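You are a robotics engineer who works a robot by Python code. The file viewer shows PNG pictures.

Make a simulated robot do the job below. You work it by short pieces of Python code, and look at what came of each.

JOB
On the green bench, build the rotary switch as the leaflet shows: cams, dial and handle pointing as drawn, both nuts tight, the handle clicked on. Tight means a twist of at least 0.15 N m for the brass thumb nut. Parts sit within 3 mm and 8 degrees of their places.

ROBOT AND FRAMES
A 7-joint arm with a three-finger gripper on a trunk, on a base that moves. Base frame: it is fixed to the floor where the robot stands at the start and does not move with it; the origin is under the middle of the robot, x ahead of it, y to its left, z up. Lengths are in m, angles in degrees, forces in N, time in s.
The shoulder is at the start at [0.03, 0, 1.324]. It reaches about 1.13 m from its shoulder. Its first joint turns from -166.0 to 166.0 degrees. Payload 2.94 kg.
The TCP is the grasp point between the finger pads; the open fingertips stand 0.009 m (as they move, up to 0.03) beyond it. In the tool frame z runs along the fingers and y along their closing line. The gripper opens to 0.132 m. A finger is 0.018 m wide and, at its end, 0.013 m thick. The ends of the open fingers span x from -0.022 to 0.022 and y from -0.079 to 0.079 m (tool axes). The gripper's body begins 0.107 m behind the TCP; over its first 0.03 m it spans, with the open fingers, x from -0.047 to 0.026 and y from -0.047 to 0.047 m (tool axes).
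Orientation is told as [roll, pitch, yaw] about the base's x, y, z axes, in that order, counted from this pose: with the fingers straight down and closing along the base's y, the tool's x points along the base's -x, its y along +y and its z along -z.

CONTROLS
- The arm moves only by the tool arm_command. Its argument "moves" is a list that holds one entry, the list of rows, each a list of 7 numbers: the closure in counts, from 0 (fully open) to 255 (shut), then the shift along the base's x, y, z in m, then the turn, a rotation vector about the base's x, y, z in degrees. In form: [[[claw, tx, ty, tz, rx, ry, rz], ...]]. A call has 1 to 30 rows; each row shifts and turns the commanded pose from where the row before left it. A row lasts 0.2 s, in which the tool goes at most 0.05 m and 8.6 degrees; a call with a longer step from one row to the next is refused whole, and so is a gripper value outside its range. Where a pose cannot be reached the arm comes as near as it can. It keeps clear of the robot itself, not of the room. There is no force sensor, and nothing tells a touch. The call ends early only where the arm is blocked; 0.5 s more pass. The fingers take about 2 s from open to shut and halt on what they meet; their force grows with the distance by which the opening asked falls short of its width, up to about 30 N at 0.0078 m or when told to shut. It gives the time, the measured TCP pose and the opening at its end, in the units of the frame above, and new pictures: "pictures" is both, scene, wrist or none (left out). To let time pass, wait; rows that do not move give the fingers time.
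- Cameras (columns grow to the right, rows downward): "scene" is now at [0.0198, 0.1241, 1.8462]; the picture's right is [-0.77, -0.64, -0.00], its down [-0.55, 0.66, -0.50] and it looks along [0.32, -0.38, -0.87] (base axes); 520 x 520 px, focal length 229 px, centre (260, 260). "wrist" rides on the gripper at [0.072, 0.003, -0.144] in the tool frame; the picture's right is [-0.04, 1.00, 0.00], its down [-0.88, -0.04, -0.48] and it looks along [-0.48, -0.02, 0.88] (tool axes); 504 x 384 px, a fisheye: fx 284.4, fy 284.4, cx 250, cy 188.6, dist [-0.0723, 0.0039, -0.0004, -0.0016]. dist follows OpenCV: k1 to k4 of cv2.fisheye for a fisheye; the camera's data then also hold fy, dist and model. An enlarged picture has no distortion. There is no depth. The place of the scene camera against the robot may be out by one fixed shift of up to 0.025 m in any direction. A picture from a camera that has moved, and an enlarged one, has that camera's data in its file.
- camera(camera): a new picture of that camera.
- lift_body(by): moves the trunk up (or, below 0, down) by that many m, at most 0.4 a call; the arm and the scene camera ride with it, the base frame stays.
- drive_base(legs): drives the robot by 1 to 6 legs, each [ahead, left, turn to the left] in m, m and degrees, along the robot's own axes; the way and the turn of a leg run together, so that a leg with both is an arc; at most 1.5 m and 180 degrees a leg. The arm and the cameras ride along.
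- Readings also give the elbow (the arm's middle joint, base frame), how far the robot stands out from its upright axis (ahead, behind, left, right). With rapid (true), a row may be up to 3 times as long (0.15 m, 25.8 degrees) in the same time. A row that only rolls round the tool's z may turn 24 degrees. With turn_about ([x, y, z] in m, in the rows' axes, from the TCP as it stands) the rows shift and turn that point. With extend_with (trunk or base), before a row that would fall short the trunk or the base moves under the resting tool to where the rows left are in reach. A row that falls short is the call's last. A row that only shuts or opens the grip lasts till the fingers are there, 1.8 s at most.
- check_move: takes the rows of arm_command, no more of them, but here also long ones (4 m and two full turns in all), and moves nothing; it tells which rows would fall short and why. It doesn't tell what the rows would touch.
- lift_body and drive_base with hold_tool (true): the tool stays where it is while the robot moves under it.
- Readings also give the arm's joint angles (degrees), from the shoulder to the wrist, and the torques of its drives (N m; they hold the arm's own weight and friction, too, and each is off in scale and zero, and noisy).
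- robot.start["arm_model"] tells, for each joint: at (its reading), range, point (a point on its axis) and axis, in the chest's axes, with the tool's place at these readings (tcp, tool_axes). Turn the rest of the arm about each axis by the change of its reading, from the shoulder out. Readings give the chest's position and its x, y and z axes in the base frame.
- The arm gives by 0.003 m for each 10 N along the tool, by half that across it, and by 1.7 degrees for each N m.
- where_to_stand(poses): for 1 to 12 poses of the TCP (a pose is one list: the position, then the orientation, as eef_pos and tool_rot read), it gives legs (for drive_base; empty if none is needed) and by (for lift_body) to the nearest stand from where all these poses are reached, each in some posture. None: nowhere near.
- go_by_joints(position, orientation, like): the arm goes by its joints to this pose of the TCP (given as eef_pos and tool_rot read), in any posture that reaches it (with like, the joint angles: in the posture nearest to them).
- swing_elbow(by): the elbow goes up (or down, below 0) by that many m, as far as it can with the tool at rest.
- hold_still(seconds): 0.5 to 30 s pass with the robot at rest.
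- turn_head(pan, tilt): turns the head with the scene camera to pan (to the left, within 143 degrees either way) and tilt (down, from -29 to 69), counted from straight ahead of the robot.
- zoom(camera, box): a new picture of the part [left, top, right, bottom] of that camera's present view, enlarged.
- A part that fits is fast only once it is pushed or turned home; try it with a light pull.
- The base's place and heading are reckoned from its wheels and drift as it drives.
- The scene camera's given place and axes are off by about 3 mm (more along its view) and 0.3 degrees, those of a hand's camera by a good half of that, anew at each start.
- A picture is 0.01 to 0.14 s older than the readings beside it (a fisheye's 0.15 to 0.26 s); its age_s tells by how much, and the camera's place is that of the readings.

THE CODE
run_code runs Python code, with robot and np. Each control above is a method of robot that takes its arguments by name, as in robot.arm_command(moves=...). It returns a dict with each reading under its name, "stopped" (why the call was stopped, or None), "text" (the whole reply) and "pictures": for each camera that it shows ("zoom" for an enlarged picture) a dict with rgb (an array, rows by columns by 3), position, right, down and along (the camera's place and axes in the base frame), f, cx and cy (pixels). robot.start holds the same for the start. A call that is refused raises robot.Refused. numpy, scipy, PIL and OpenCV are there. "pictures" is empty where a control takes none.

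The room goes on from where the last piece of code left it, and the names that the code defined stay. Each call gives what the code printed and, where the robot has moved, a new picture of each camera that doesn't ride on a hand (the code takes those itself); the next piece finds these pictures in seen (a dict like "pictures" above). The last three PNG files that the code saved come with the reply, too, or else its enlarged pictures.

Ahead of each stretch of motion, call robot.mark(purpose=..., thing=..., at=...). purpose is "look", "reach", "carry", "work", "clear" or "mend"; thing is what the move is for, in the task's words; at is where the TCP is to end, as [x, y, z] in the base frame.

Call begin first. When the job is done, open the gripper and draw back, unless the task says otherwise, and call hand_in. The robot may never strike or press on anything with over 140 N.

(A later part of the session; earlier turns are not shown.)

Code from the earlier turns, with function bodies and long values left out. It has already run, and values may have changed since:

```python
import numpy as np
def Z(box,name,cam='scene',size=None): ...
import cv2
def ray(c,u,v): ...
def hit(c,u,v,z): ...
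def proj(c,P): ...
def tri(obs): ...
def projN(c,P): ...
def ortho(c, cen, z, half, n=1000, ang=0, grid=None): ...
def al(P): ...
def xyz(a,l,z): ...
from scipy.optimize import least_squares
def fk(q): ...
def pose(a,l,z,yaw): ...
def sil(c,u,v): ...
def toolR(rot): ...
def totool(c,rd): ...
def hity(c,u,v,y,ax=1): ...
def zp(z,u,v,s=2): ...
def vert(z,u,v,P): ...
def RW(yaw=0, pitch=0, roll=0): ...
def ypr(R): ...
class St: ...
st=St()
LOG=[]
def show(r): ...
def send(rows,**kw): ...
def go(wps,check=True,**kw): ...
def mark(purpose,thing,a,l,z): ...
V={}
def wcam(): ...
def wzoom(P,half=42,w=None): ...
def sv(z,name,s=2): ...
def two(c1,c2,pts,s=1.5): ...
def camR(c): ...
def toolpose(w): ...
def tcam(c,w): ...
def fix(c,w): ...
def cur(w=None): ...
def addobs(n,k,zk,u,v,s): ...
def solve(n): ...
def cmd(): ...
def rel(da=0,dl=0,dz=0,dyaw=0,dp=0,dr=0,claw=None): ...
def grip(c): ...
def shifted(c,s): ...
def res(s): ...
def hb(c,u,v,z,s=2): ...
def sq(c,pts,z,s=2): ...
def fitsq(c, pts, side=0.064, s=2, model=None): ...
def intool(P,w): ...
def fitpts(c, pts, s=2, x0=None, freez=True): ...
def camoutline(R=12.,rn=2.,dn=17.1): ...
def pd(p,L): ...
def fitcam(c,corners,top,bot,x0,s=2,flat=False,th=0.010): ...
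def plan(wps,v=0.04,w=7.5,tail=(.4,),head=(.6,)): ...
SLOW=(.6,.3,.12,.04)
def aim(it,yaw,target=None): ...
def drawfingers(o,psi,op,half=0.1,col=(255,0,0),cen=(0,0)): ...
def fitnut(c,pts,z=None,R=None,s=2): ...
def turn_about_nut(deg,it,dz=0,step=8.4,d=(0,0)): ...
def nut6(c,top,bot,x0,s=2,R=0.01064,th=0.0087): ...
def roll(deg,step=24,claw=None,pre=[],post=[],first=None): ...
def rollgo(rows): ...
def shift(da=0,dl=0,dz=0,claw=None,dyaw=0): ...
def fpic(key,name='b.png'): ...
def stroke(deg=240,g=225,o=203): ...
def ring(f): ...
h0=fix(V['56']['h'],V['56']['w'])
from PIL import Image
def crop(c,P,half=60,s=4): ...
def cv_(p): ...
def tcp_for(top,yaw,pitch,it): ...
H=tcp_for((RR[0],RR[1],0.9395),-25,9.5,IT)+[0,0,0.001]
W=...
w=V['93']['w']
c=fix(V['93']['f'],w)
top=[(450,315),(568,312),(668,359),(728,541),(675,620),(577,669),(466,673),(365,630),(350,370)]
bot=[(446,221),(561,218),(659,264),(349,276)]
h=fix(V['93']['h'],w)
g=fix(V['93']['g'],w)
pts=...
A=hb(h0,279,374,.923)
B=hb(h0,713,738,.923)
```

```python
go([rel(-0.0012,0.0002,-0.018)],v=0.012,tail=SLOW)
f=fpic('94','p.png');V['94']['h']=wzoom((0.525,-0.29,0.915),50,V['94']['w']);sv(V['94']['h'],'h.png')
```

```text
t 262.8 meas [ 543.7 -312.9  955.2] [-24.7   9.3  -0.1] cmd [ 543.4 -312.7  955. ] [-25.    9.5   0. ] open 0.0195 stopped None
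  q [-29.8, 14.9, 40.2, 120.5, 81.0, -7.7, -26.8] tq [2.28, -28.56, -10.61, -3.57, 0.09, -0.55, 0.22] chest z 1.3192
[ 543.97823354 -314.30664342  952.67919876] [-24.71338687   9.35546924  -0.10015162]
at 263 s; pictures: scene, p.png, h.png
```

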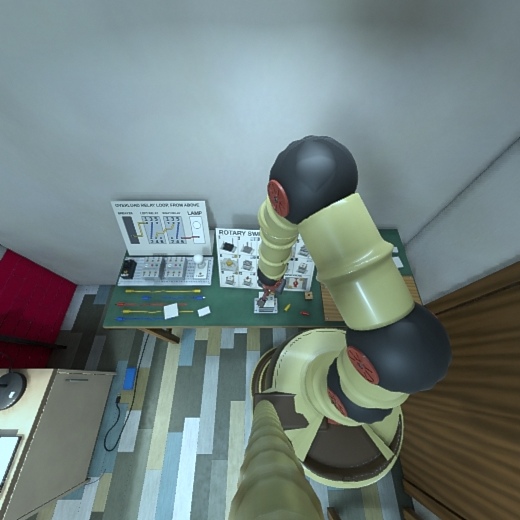

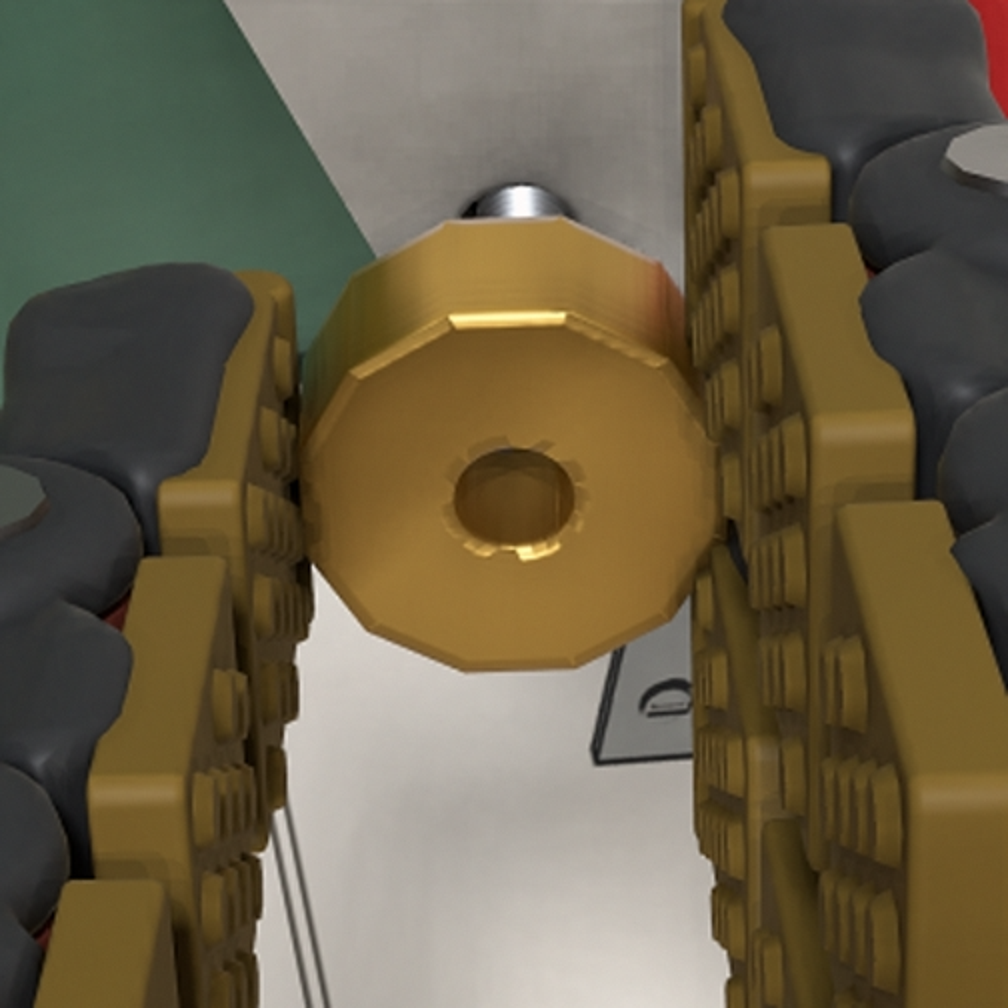

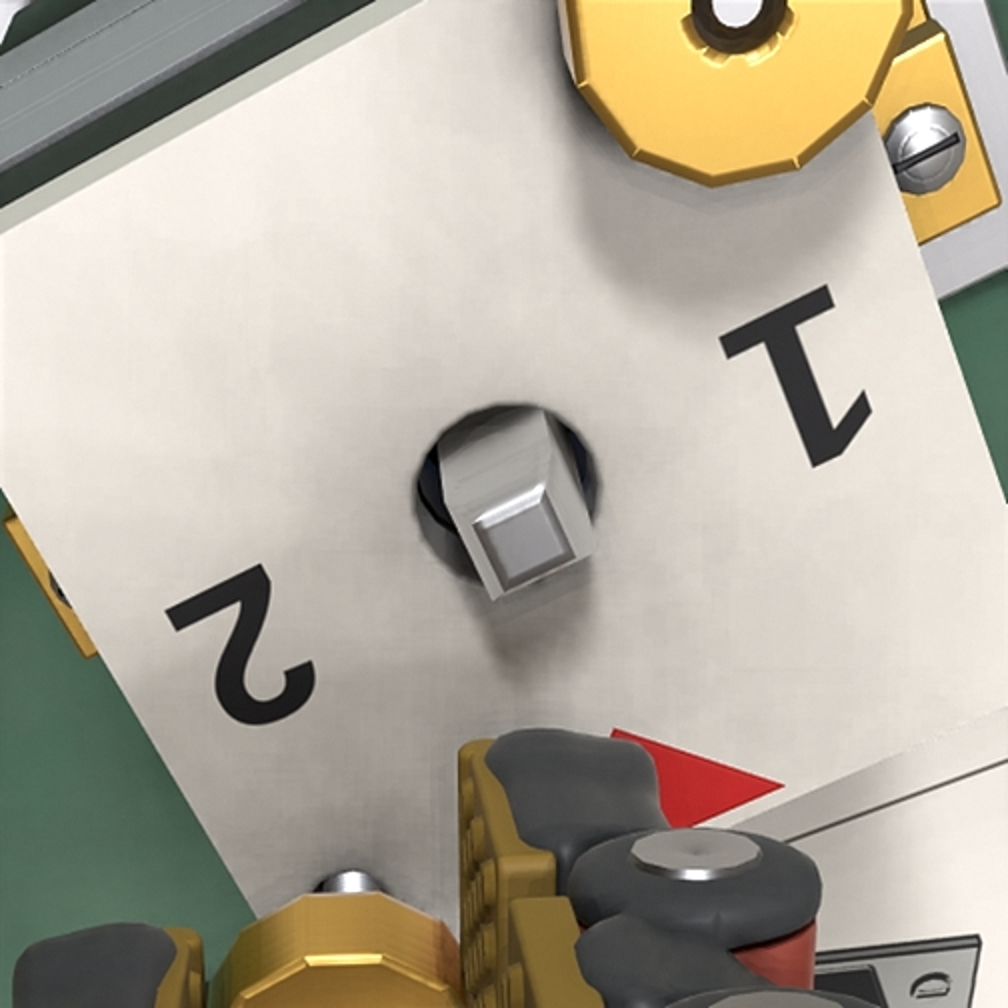

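```python
h93=fix(V['93']['h'],V['93']['w']);h94=fix(V['94']['h'],V['94']['w'])
p93=[(670,569),(833,625),(331,407),(239,452),(868,134),(857,311)]
p94=[(613,729),(785,786),(262,564),(165,612),(829,285),(814,466)]
DP=np.array([hit(*zp(h93,u,v),.9133) for u,v in p93])
def reg(c,pts,P):
    def rs(x):
        d=dict(c);d['position']=c['position']+x/1000
        return np.ravel([hit(*zp(d,u,v),p[2])[:2]-p[:2] for (u,v),p in zip(pts,P)])*1000
    o=least_squares(rs,np.zeros(3));print('cam shift',al(o.x).round(2),'res',np.abs(o.fun).max().round(2));return o.x/1000
def mv(c,d): e=dict(c);e['position']=c['position']+d;return e
d=reg(h94,p94,DP)
c=mv(fix(V['94']['f'],V['94']['w']),d)
n=fitnut(c,top,R=0.01048)
print('rod',547.9,-315.6)
c93=fix(V['93']['f'],V['93']['w'])
print('rod base top edge',hb(c93,497,28,.9133),hb(c,521,185,.9133))
```

```text
cam shift [-0.03 -1.15  2.45] res 0.17
nut [ 547.87 -316.4 ] z 937.43 R 10.48 vertex ang 20.0 res 0.07
rod 547.9 -315.6
rod base top edge [ 545.1 -314.1  913.3] [ 545.1 -314.2  913.3]
at 263 s; pictures: none, as the robot has not moved
```

```python
send([shift(0,0.0008,-0.001),shift(0,0,-0.002),shift(0,0,-0.002),shift(0,0,-0.002),shift(0,0,-0.0015),shift(0,0,-0.0005)])
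f=fpic('95','p.png');V['95']['h']=wzoom((0.525,-0.29,0.915),50,V['95']['w']);sv(V['95']['h'],'h.png')
```

```text
t 264.0 meas [ 544.1 -311.8  947.7] [-24.7   9.4  -0.2] cmd [ 543.4 -311.9  946. ] [-25.    9.5   0. ] open 0.0195 stopped None
  q [-30.0, 14.6, 42.6, 118.5, 80.1, -7.8, -25.7] tq [1.84, -25.57, -9.28, -2.84, 0.07, -0.26, 0.12] chest z 1.3194
[ 543.98345395 -312.34321348  947.02621264] [-24.67272086   9.44144666  -0.15628909]
at 264 s; pictures: scene, p.png, h.png
```

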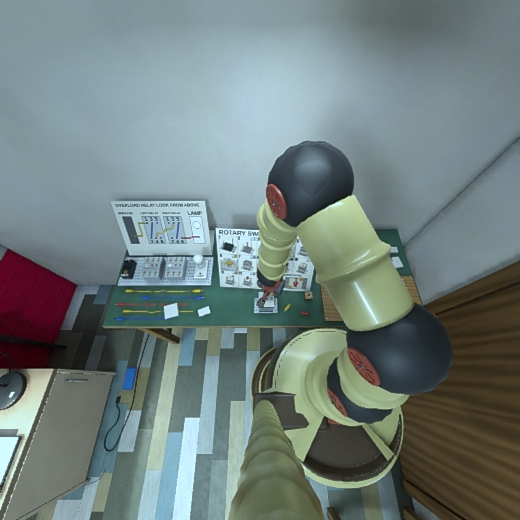

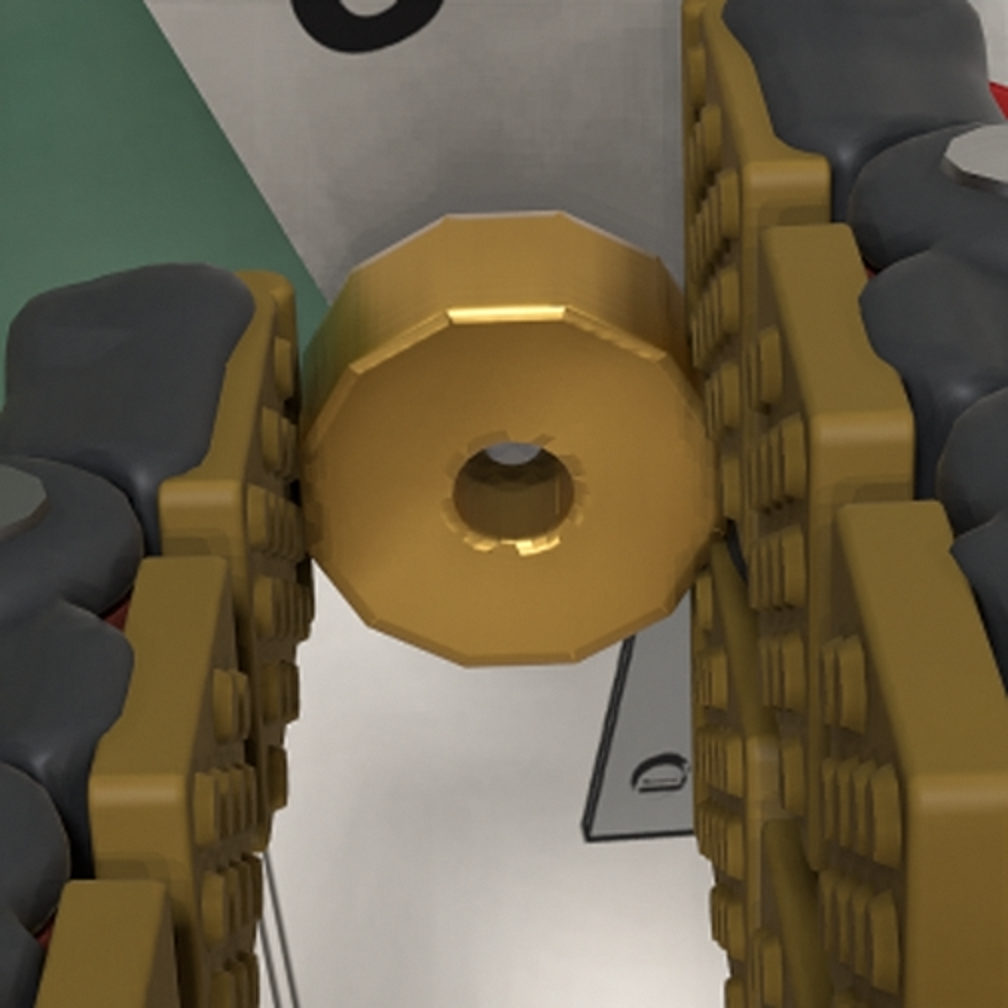

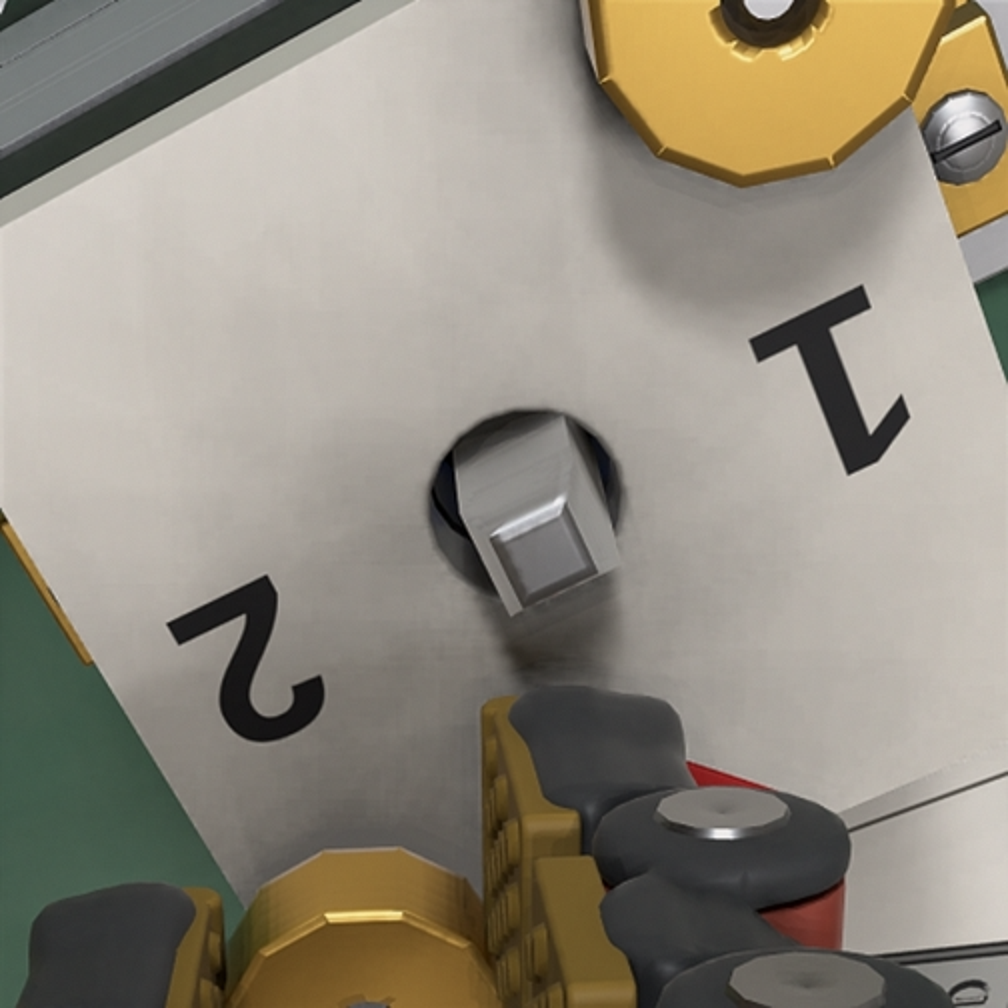

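```python
mark('work','second brass thumb nut: screw down tight',0.5474,-0.3132,0.942)
send([[200,0,0,0,0,0,0]])
go([(0.5474,-0.3132,0.9435,-25,0,0,200)],w=4,tail=(.5,.2))
f=fpic('96','p.png')
print(st.rd["joints allow a turn about the tool's z of"])
print(robot.check_move(moves=[roll(-230)])['text'])
```

```text
t 265.1 meas [ 543.1 -311.9  945.7] [-24.9   9.5  -0.3] cmd [ 543.4 -311.9  946. ] [-25.    9.5   0. ] open 0.0283 stopped None
  q [-30.1, 14.7, 43.0, 118.2, 80.1, -7.9, -25.4] tq [1.45, -28.8, -10.5, -3.14, 0.2, -0.56, 0.15] chest z 1.3185
t 266.9 meas [ 547.5 -314.3  942.6] [-24.8  -0.   -0.2] cmd [ 547.4 -313.2  943.5] [-25.  -0.   0.] open 0.0283 stopped None
  q [-24.1, 38.5, 5.4, 135.8, 85.4, -0.2, -36.5] tq [1.75, -34.56, -8.16, -1.67, 0.26, -0.39, 0.17] chest z 1.3189
[ 548.43263747 -314.80067657  943.45090234] [-24.96039901   0.15665745  -0.14518404]
[280.0, -360.0]
every row is in reach
at 267 s; pictures: scene, p.png
```

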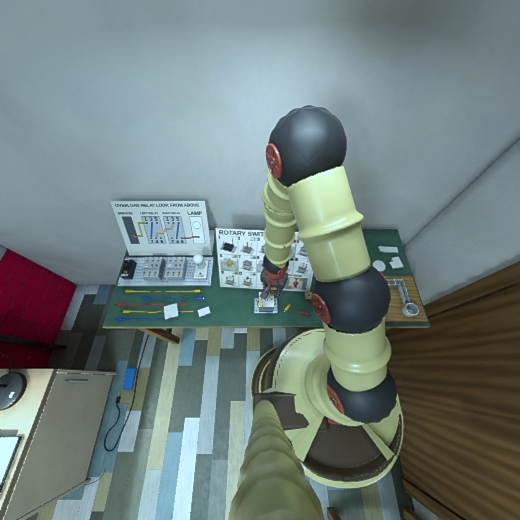

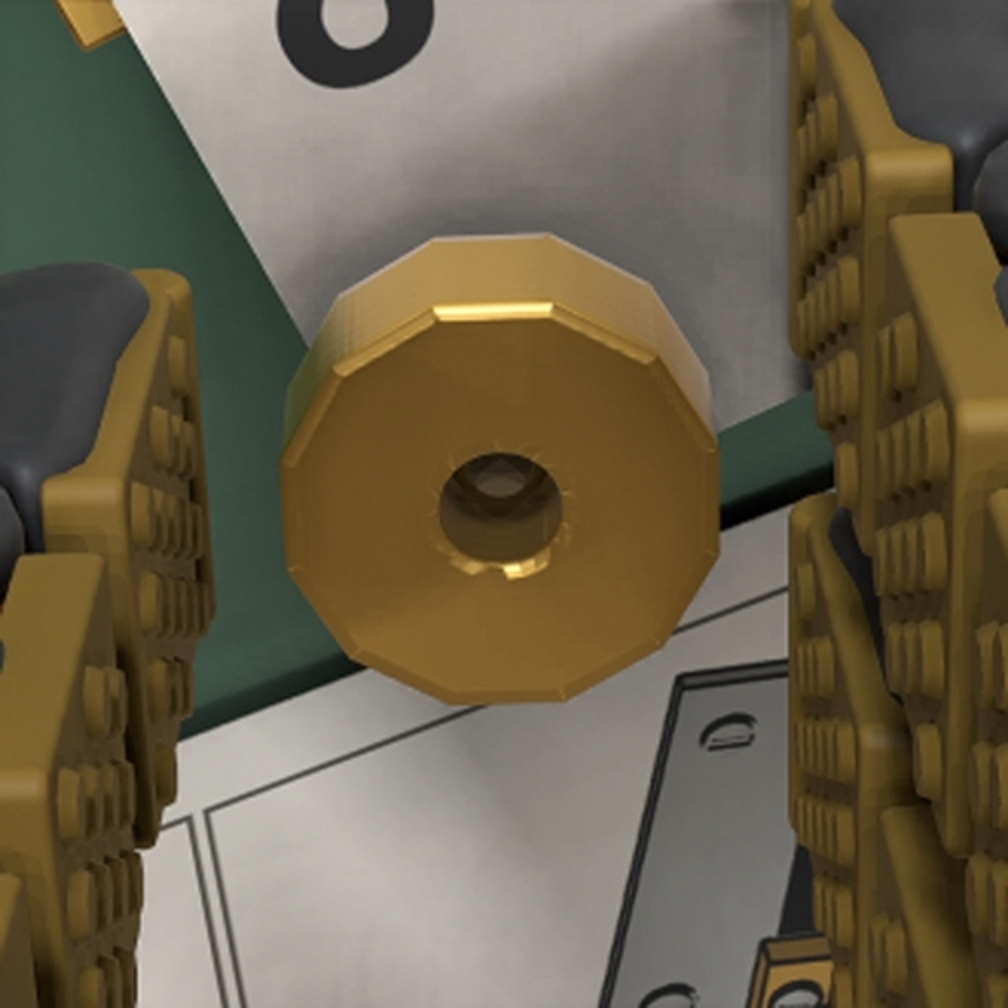

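```python
rollgo([[226,0,0,0,0,0,0],shift(0,0,-0.0015,claw=226)]+roll(-230,claw=226))
f=fpic('97','p.png');print(st.yaw)
```

```text
t 270.4 meas [ 549.1 -312.5  940.4] [105.   -0.    0.2] cmd [ 547.4 -313.2  942. ] [105.  -0.   0.] open 0.0194 stopped None
  q [-24.0, 39.2, 4.9, 135.9, 164.9, 0.1, 114.0] tq [1.76, -32.58, -7.75, -0.06, 0.25, -0.85, 0.19] chest z 1.3188
[ 549.28398338 -313.56283017  940.11477152] [ 1.04922748e+02 -9.47235015e-02  1.08858126e-01]
-255.0
at 270 s; pictures: scene, p.png
```

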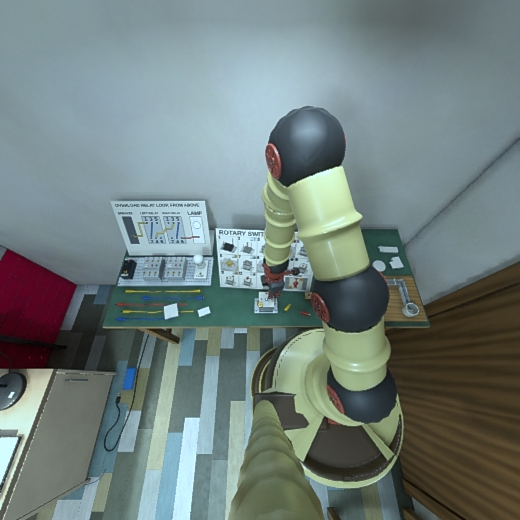

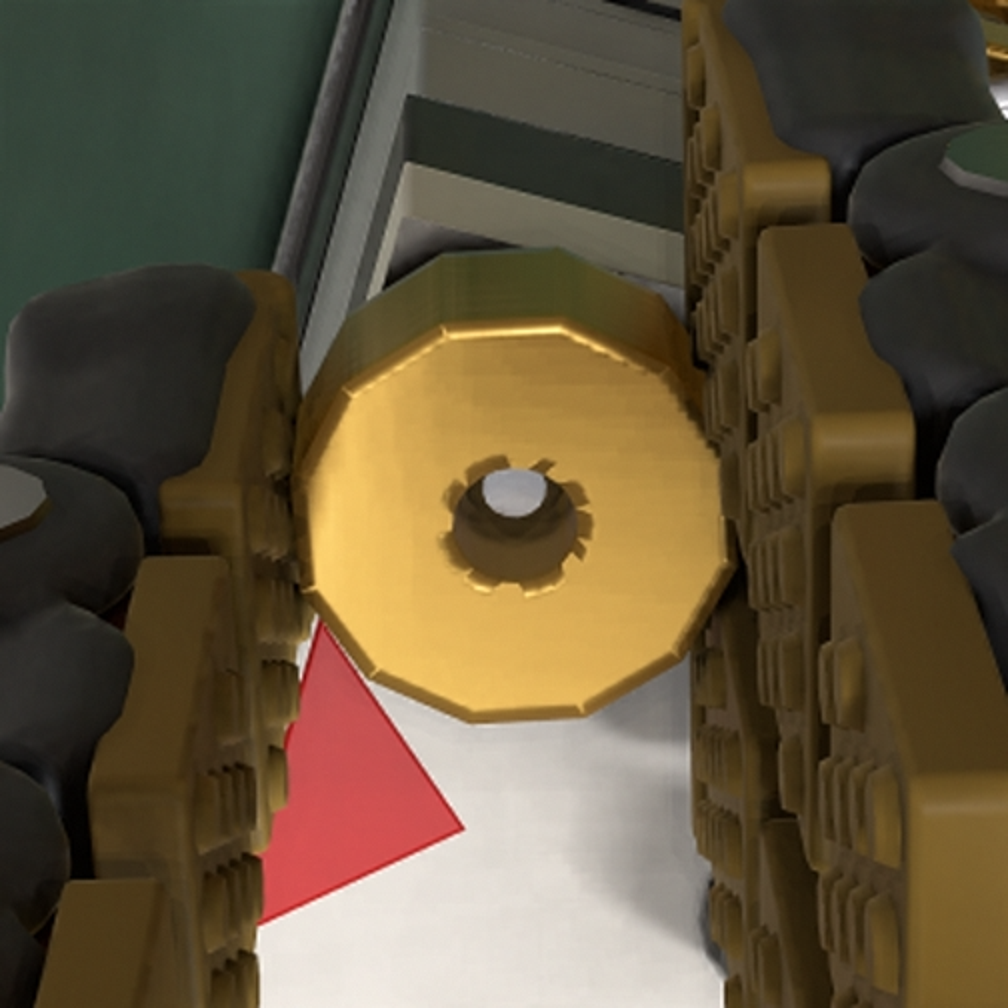

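```python
def tile(k):
    im=V[k]['f']['rgb'];g=im.astype(float);m=(g.min(2)>130)&((g.max(2)-g.min(2))<25)
    n_,lab,stt,cen=cv2.connectedComponentsWithStats(m.astype(np.uint8));best=np.array([254.,258.])
    for i in range(1,n_):
        if 150<stt[i,4]<1200 and abs(cen[i][0]-252)<40 and abs(cen[i][1]-252)<50: best=cen[i]
    M=np.array([[1.9,0,240-1.9*best[0]],[0,1.9,240-1.9*best[1]]],float)
    t=cv2.warpAffine(im,M,(480,480),flags=cv2.INTER_CUBIC);cv2.putText(t,k,(5,25),0,0.8,(255,255,255),2);return t
def mont(keys,name='m.png'):
    T=[tile(k) for k in keys]
    while len(T)%3: T.append(np.zeros_like(T[0]))
    Image.fromarray(np.vstack([np.hstack(T[i:i+3]) for i in range(0,len(T),3)])).save(name)
ks=['97']
for i in range(3):
    if i==0: r=rollgo([[203,0,0,0,0,0,0]]+roll(234,claw=203)+[shift(0.0007,-0.0002,-0.0003,claw=203,dyaw=6),[226,0,0,0,0,0,0]]+roll(-240,claw=226))
    else: r=stroke(240,g=226)
    k='98_%d'%i;fpic(k,None);ks.append(k)
    if r['stopped'] or not 0.0187<r['opening']<0.021 or r['eef_pos'][2]>0.9435: print('guard');break
mont(ks)
```

```text
t 277.0 meas [ 549.9 -313.5  939.8] [1.048e+02 1.000e-01 1.000e-01] cmd [ 548.1 -313.4  941.7] [105.  -0.   0.] open 0.0199 stopped None
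  q [-23.9, 39.8, 4.2, 136.2, 157.4, 0.4, 121.7] tq [1.51, -35.14, -7.72, -0.47, 0.19, -0.66, 0.03] chest z 1.3189
[ 550.50775119 -312.92921551  940.24968578] [1.04684674e+02 1.11080697e-02 9.30864681e-02]
t 283.4 meas [ 549.4 -313.2  939.7] [ 1.045e+02  2.000e-01 -1.000e-01] cmd [ 548.1 -313.4  941.7] [105.  -0.   0.] open 0.0192 stopped None
  q [-23.7, 38.5, 6.6, 134.9, 151.8, 0.4, 127.4] tq [3.16, -35.07, -9.67, -1.07, 0.43, -0.5, 0.16] chest z 1.3187
[ 549.66263996 -313.42074772  941.0548111 ] [ 1.04511633e+02  6.42033083e-03 -7.33998877e-02]
t 289.7 meas [ 548.2 -312.9  939.1] [104.7  -0.    0.2] cmd [ 548.1 -313.4  941.7] [105.  -0.   0.] open 0.0192 stopped None
  q [-23.9, 38.9, 6.0, 135.2, 147.7, 0.2, 131.4] tq [2.43, -39.39, -10.98, -4.35, 0.26, -0.07, 0.08] chest z 1.3186
[ 549.77174953 -313.82569194  938.33178116] [ 1.04655234e+02 -8.14165736e-02  1.05690110e-01]
at 290 s; pictures: scene, m.png
```

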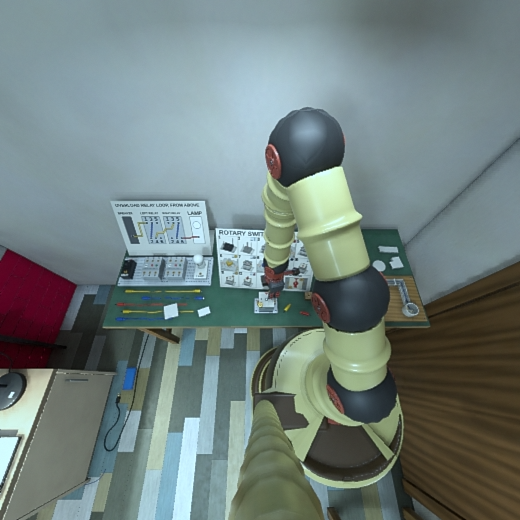

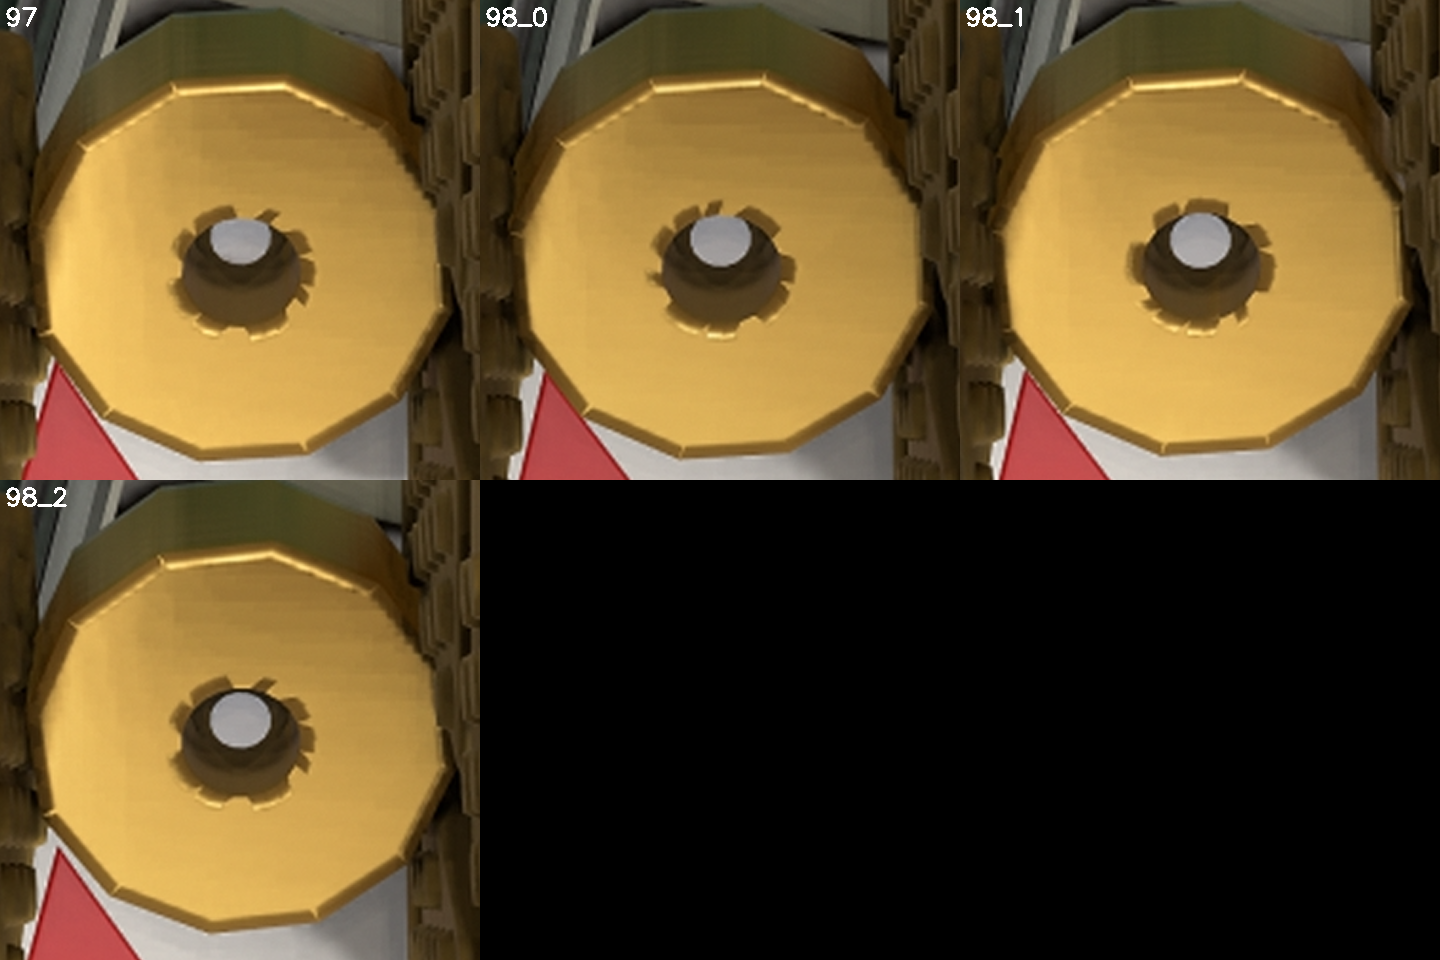

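```python
ks=['98_2']
for i in range(3):
    r=stroke(241,g=226)
    k='99_%d'%i;fpic(k,None);ks.append(k)
    if r['stopped'] or not 0.0187<r['opening']<0.021 or r['eef_pos'][2]>0.9435: print('guard');break
mont(ks+['88'])
```

```text
t 296.4 meas [ 548.6 -313.2  939.7] [1.046e+02 2.000e-01 1.000e-01] cmd [ 548.1 -313.4  941.7] [105.  -0.   0.] open 0.0198 stopped None
  q [-23.7, 39.2, 5.3, 135.6, 144.9, 0.4, 134.1] tq [3.71, -33.81, -7.9, -0.56, 0.28, -1.23, 0.03] chest z 1.3191
[ 548.71957294 -312.49934828  938.84145633] [1.04530353e+02 7.91719643e-02 9.93610143e-03]
t 303.1 meas [ 548.4 -313.4  940.2] [1.047e+02 2.000e-01 1.000e-01] cmd [ 548.1 -313.4  941.7] [105.  -0.   0.] open 0.0198 stopped None
  q [-23.7, 39.3, 5.1, 135.7, 143.5, 0.4, 135.4] tq [2.39, -34.67, -8.77, -2.65, 0.37, -0.56, 0.01] chest z 1.3191
[ 548.52096132 -312.75144203  939.25610576] [ 1.04632112e+02  8.98355394e-02 -6.45146529e-03]
t 309.6 meas [ 548.6 -313.5  939.7] [ 1.046e+02 -1.000e-01  3.000e-01] cmd [ 548.1 -313.4  941.7] [105.  -0.   0.] open 0.0198 stopped None
  q [-24.0, 39.1, 5.6, 135.3, 142.2, -0.1, 137.2] tq [0.89, -36.32, -9.72, -4.22, 0.31, 0.09, 0.01] chest z 1.3177
[ 549.59153048 -313.23303195  940.30714379] [ 1.04541251e+02 -9.22797860e-02  2.93473926e-01]
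at 310 s; pictures: scene, m.png
```

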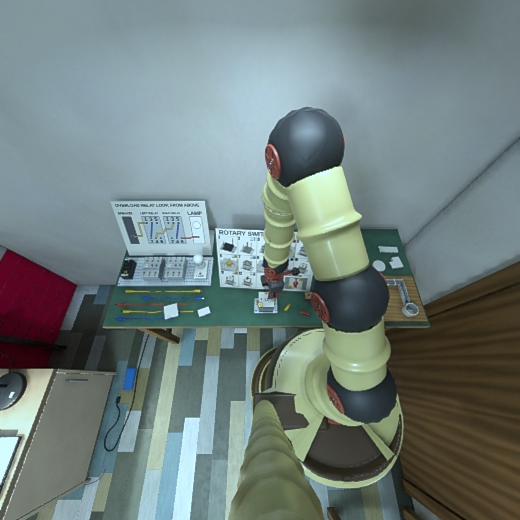

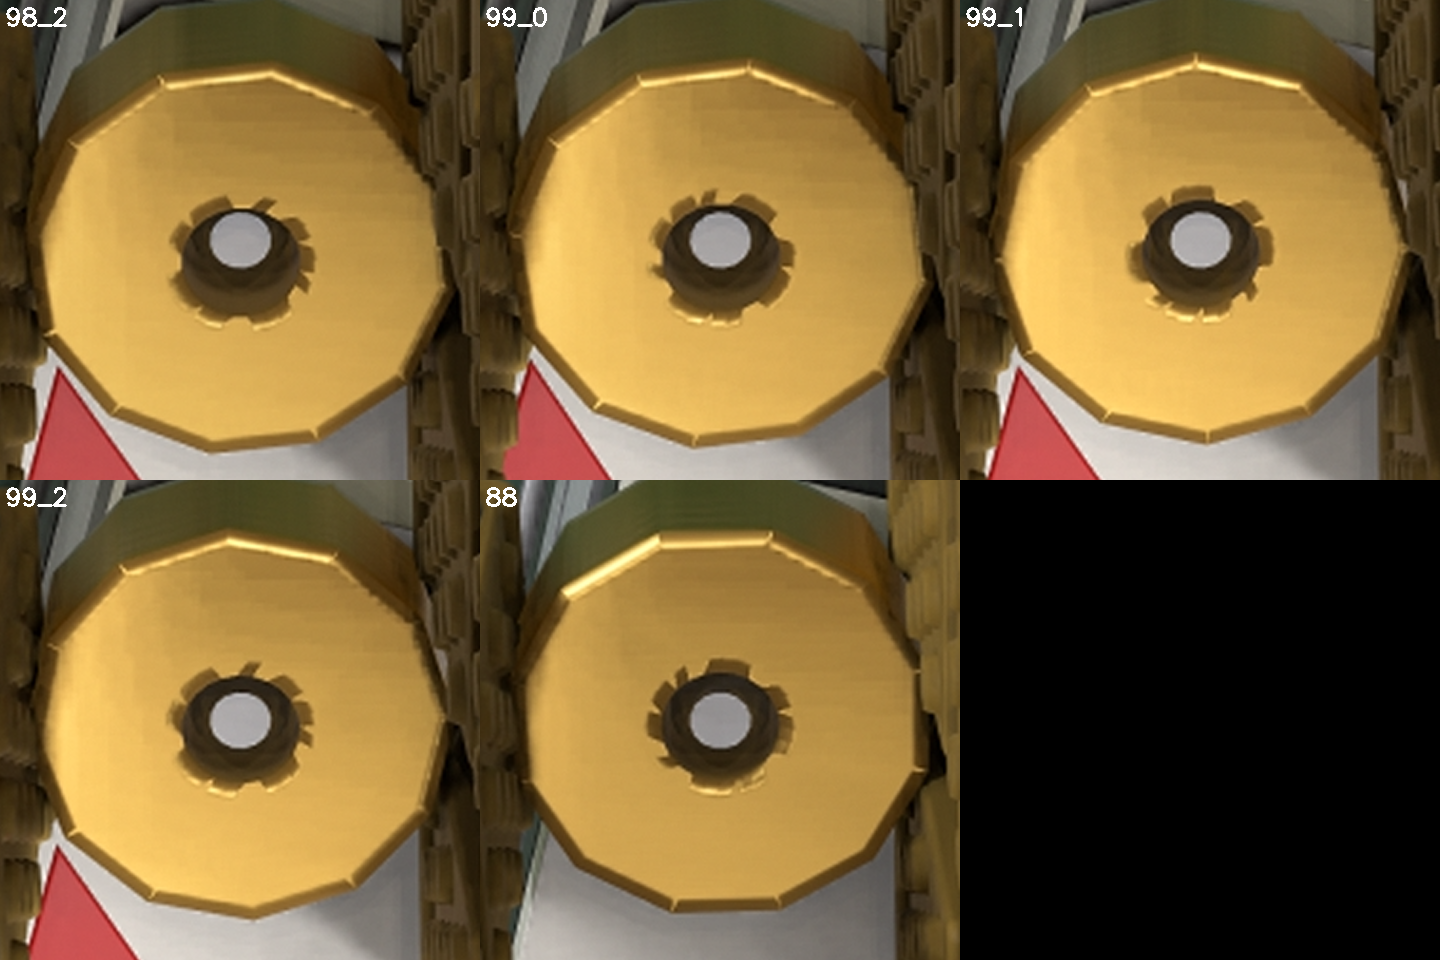

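```python
r=rollgo([[203,0,0,0,0,0,0]]+roll(225,claw=203)+[[240,0,0,0,0,0,0]]+roll(-96,claw=240)+roll(-54,step=9,claw=240))
fpic('100_0',None);mont(['99_2','100_0']);print(st.yaw)
```

```text
t 315.8 meas [ 547.3 -314.   940.9] [179.6   0.5   0. ] cmd [ 548.1 -313.4  941.7] [180.  -0.   0.] open 0.0191 stopped None
  q [-23.8, 40.3, 3.4, 136.5, 103.8, 0.2, 100.3] tq [2.58, -37.61, -9.98, -5.91, 0.36, -0.52, 0.21] chest z 1.3184
[ 547.58221055 -311.56598546  939.7837084 ] [ 1.79696598e+02  4.24318953e-01 -5.10160227e-03]
-180.0
at 316 s; pictures: scene, m.png
```

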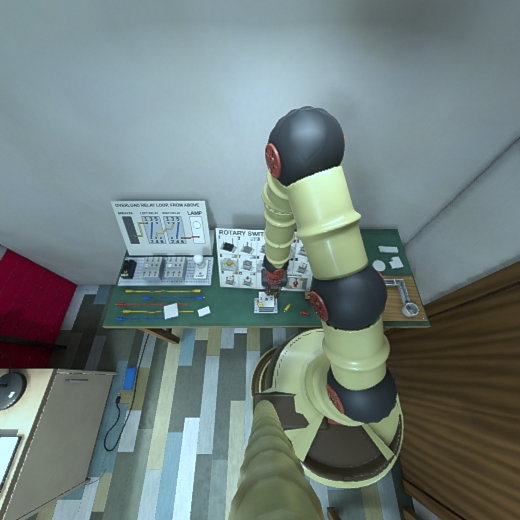

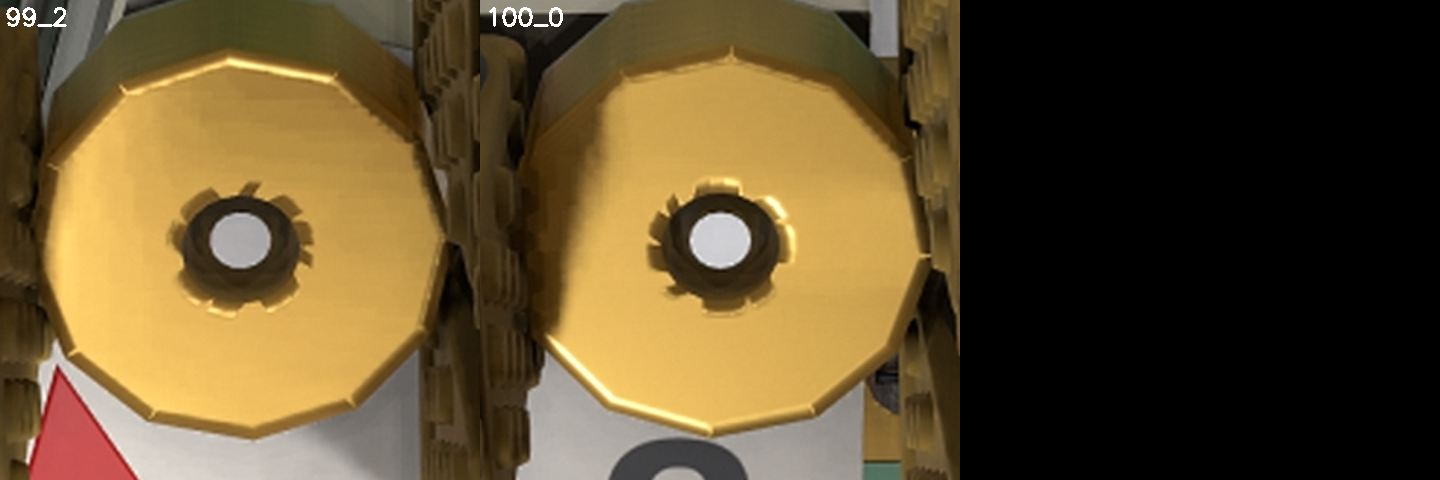

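```python
ks=['100_0']
for i in range(3):
    r=rollgo(roll(-24,step=4,claw=240));k='100_%d'%(i+1);fpic(k,None);ks.append(k)
mont(ks);print(st.yaw)
```

```text
t 317.7 meas [ 549.6 -313.6  941.1] [ 1.557e+02 -0.000e+00 -1.000e-01] cmd [ 548.1 -313.4  941.7] [156.  -0.   0.] open 0.0191 stopped None
  q [-23.8, 37.3, 8.7, 133.8, 115.4, 0.2, 112.7] tq [2.71, -35.19, -8.57, -0.7, 0.23, -1.27, 0.17] chest z 1.3192
[ 549.24470835 -311.83592954  940.0834338 ] [ 1.55605896e+02  2.79931270e-02 -9.13485821e-02]
t 319.2 meas [ 550.1 -313.9  941.4] [132.    0.3   0.3] cmd [ 548.1 -313.4  941.7] [132.  -0.   0.] open 0.0191 stopped None
  q [-23.8, 40.9, 2.1, 137.2, 127.5, 0.2, 124.1] tq [1.65, -36.71, -9.55, -3.27, 0.43, -0.46, 0.27] chest z 1.3183
[ 549.40762465 -312.51097942  941.19736444] [132.0451469    0.21543922   0.30462858]
t 320.7 meas [ 548.2 -315.   940.5] [108.2  -0.4   0.3] cmd [ 548.1 -313.4  941.7] [108.  -0.   0.] open 0.0191 stopped None
  q [-24.1, 37.5, 8.2, 134.0, 139.7, -0.5, 136.2] tq [0.88, -35.43, -10.85, -3.71, 0.36, 0.15, 0.18] chest z 1.3173
[ 548.26274118 -313.97814277  941.55387979] [108.17876647  -0.29292633   0.30621294]
-252.0
at 321 s; pictures: scene, m.png
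```

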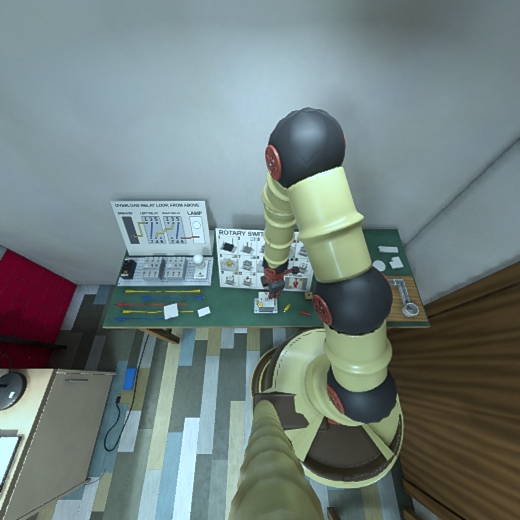

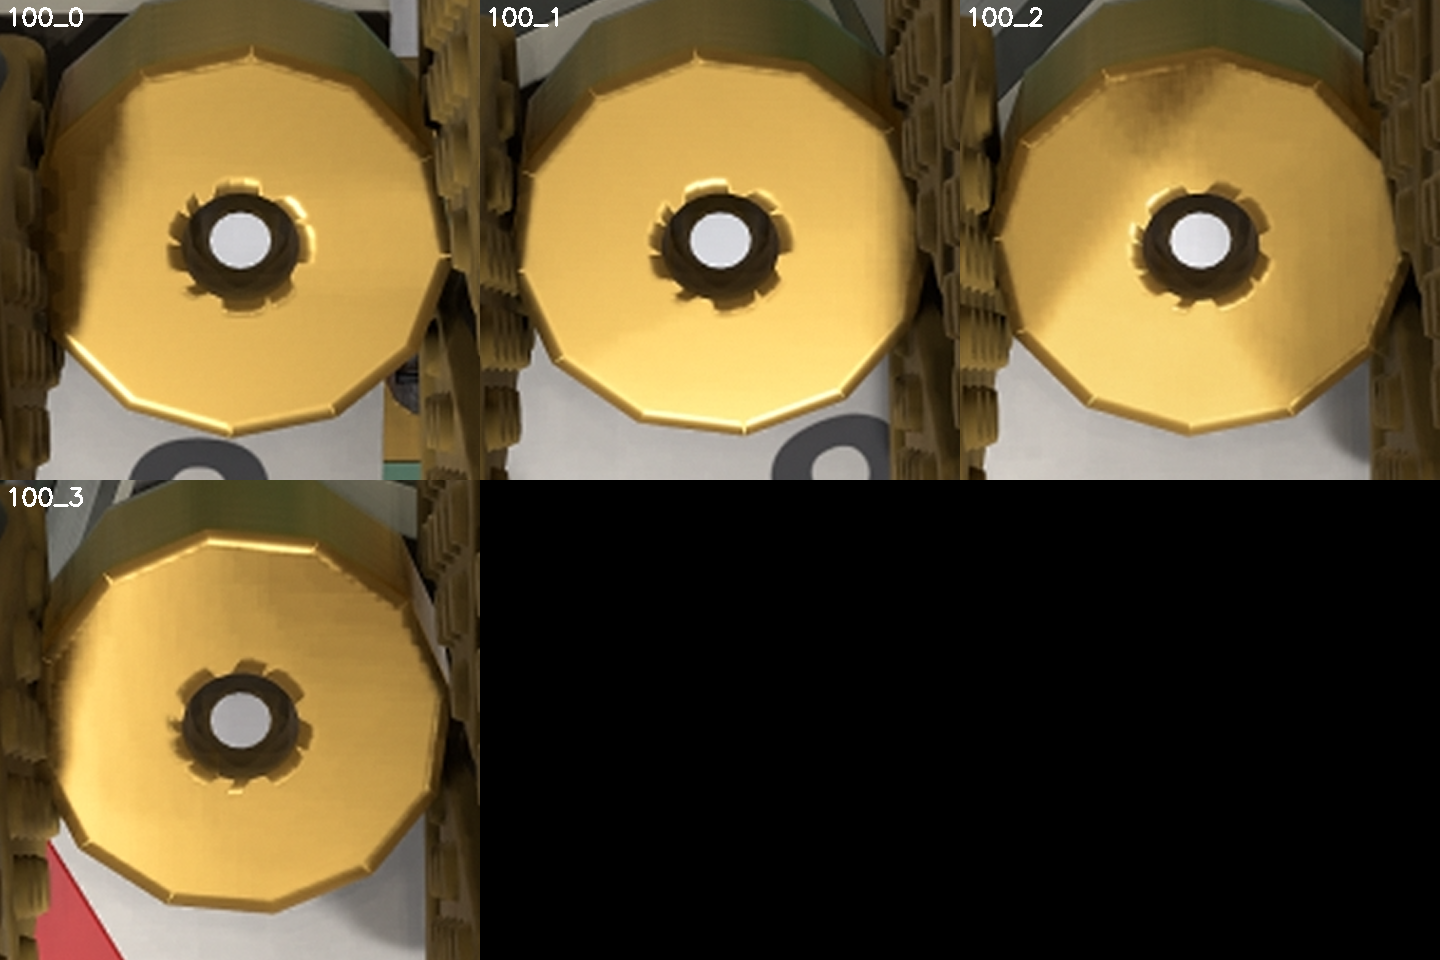

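```python
r=robot.camera(camera='wrist');print(r['text'][:600]);print(r.keys())
T=np.array([x[3]['joint torques'] for x in LOG if 'joint torques' in x[3]])
Q=np.array([x[3]['joint angles'] for x in LOG if 'joint torques' in x[3]])
print(len(T),T[:,6].mean(),T[:,6].std())
dq=np.diff(Q[:,6]);t7=T[1:,6]
print('after q7 up',t7[dq>5].mean(),t7[dq>5].std(),(dq>5).sum(),'after down',t7[dq<-5].mean(),t7[dq<-5].std(),(dq<-5).sum(),'still',t7[abs(dq)<1].mean(),t7[abs(dq)<1].std())
print(T[-32:,6]);print(T[-32:,4])
```

```text
taken
dict_keys(['stopped', 'text', 'taken', 'pictures'])
112 0.10375000000000001 0.07503719315874534
after q7 up 0.10407407407407408 0.10015762611297806 27 after down 0.09588235294117647 0.06765473102272881 17 still 0.11136363636363635 0.06538664407308649
[0.16 0.09 0.13 0.1  0.02 0.13 0.11 0.   0.03 0.01 0.16 0.08 0.04 0.08
 0.04 0.1  0.03 0.22 0.12 0.15 0.17 0.19 0.03 0.16 0.08 0.03 0.01 0.01
 0.21 0.17 0.27 0.18]
[0.24 0.27 0.4  0.2  0.19 0.29 0.28 0.21 0.26 0.15 0.23 0.34 0.19 0.41
 0.37 0.41 0.47 0.09 0.07 0.2  0.26 0.25 0.19 0.43 0.26 0.28 0.37 0.31
 0.36 0.23 0.43 0.36]
at 321 s; pictures: none, as the robot has not moved
```

```python
TT=[]
for i in range(12):
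    r=robot.hold_still(seconds=0.5);TT.append(r['joint torques']+[r['clock'],r['tool_rot'][2]])
TT=np.array(TT);print(TT[:,6],TT[:,6].mean());print(TT[:,4],TT[:,4].mean());print(TT[:,7:].T)
fpic('101',None);mont(['100_3','101'])
```

```text
[0.14 0.13 0.07 0.07 0.13 0.17 0.16 0.11 0.08 0.13 0.04 0.04] 0.10583333333333333
[0.44 0.35 0.22 0.25 0.3  0.3  0.36 0.2  0.16 0.37 0.32 0.33] 0.3
[[321.2 321.7 322.2 322.7 323.2 323.7 324.2 324.7 325.2 325.8 326.3 326.8]
 [ 84.8  84.8  84.8  84.8  84.8  84.9  84.9  84.9  84.9  84.9  84.9  84.9]]
[ 549.36338452 -314.06704588  939.55490921] [108.11845777  -0.13423674   0.28003332]
at 327 s; pictures: scene, m.png
```

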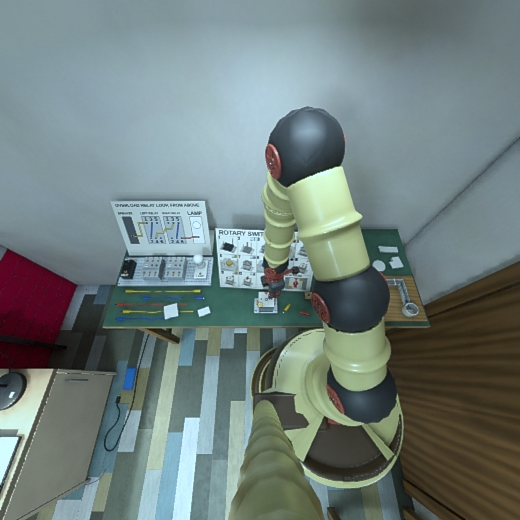

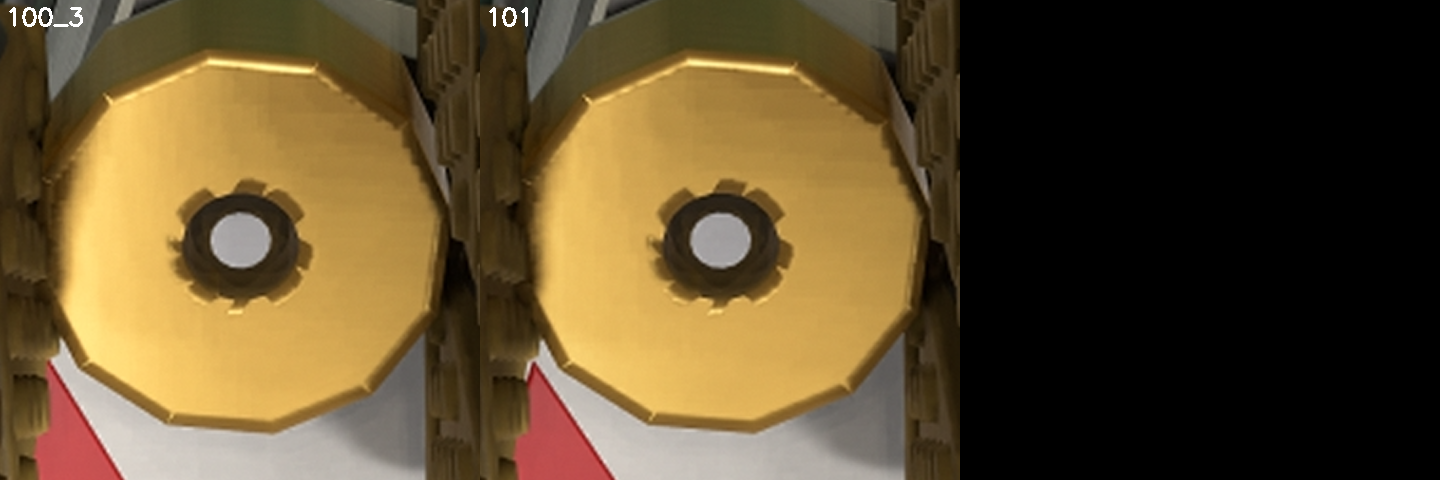

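```python
r=rollgo([[203,0,0,0,0,0,0]]+roll(233,claw=203)+[[240,0,0,0,0,0,0]]+roll(-233,claw=240))
fpic('102',None);mont(['101','102','89']);print(st.yaw)
```

```text
t 333.2 meas [ 549.2 -312.3  941.1] [ 1.079e+02 -1.000e-01 -0.000e+00] cmd [ 548.1 -313.4  941.7] [108.  -0.   0.] open 0.0191 stopped None
  q [-24.0, 36.6, 9.6, 133.3, 139.1, 0.0, 136.8] tq [2.59, -33.72, -8.06, -1.82, 0.37, -0.68, 0.18] chest z 1.3188
[ 549.01814633 -313.37007794  940.52389707] [ 1.07895866e+02 -9.66038421e-02 -6.55043185e-02]
-252.0
at 333 s; pictures: scene, m.png
```

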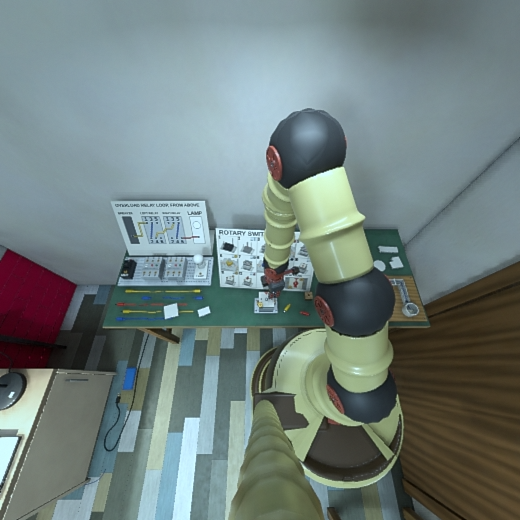

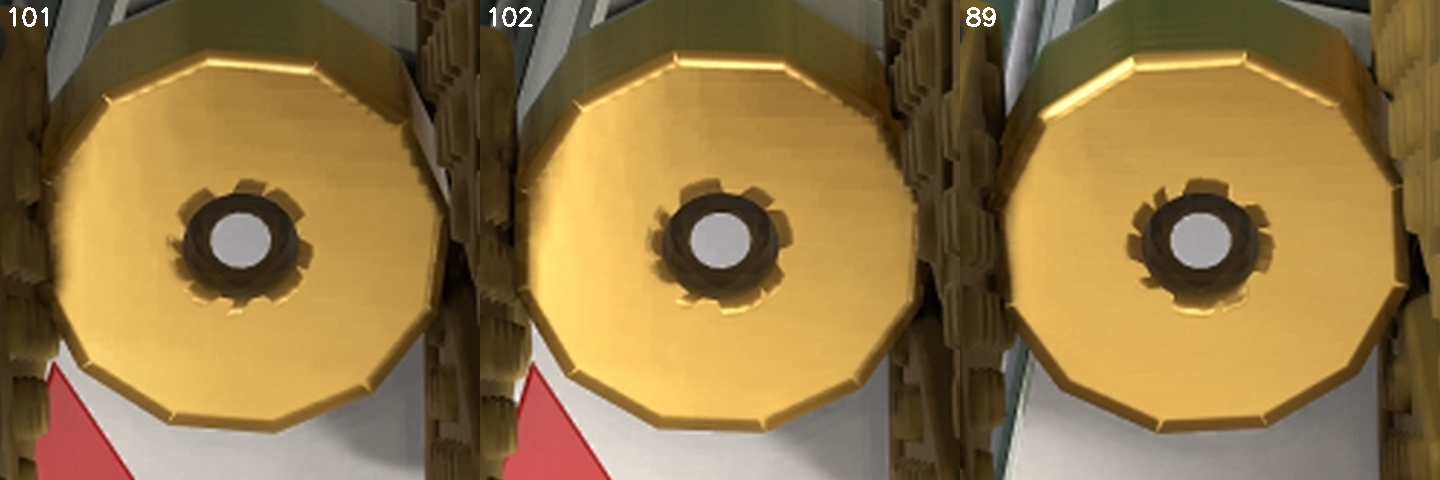

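```python
r=send([shift(0,0,0.003),shift(0,0,0.0035)])
f=fpic('103','p.png');sv(V['102']['f'],'q.png')
```

```text
t 334.2 meas [ 549.  -313.2  943.1] [1.079e+02 1.000e-01 1.000e-01] cmd [ 548.1 -313.4  948.2] [108.  -0.   0.] open 0.0191 stopped None
  q [-23.9, 40.3, 2.2, 137.5, 139.6, 0.1, 136.3] tq [2.57, -42.62, -10.76, -4.48, 0.29, -0.37, 0.02] chest z 1.3185
[ 550.76215911 -312.86537514  942.93233574] [ 1.07872542e+02 -1.59363160e-03  1.13129837e-01]
at 334 s; pictures: scene, p.png, q.png
```

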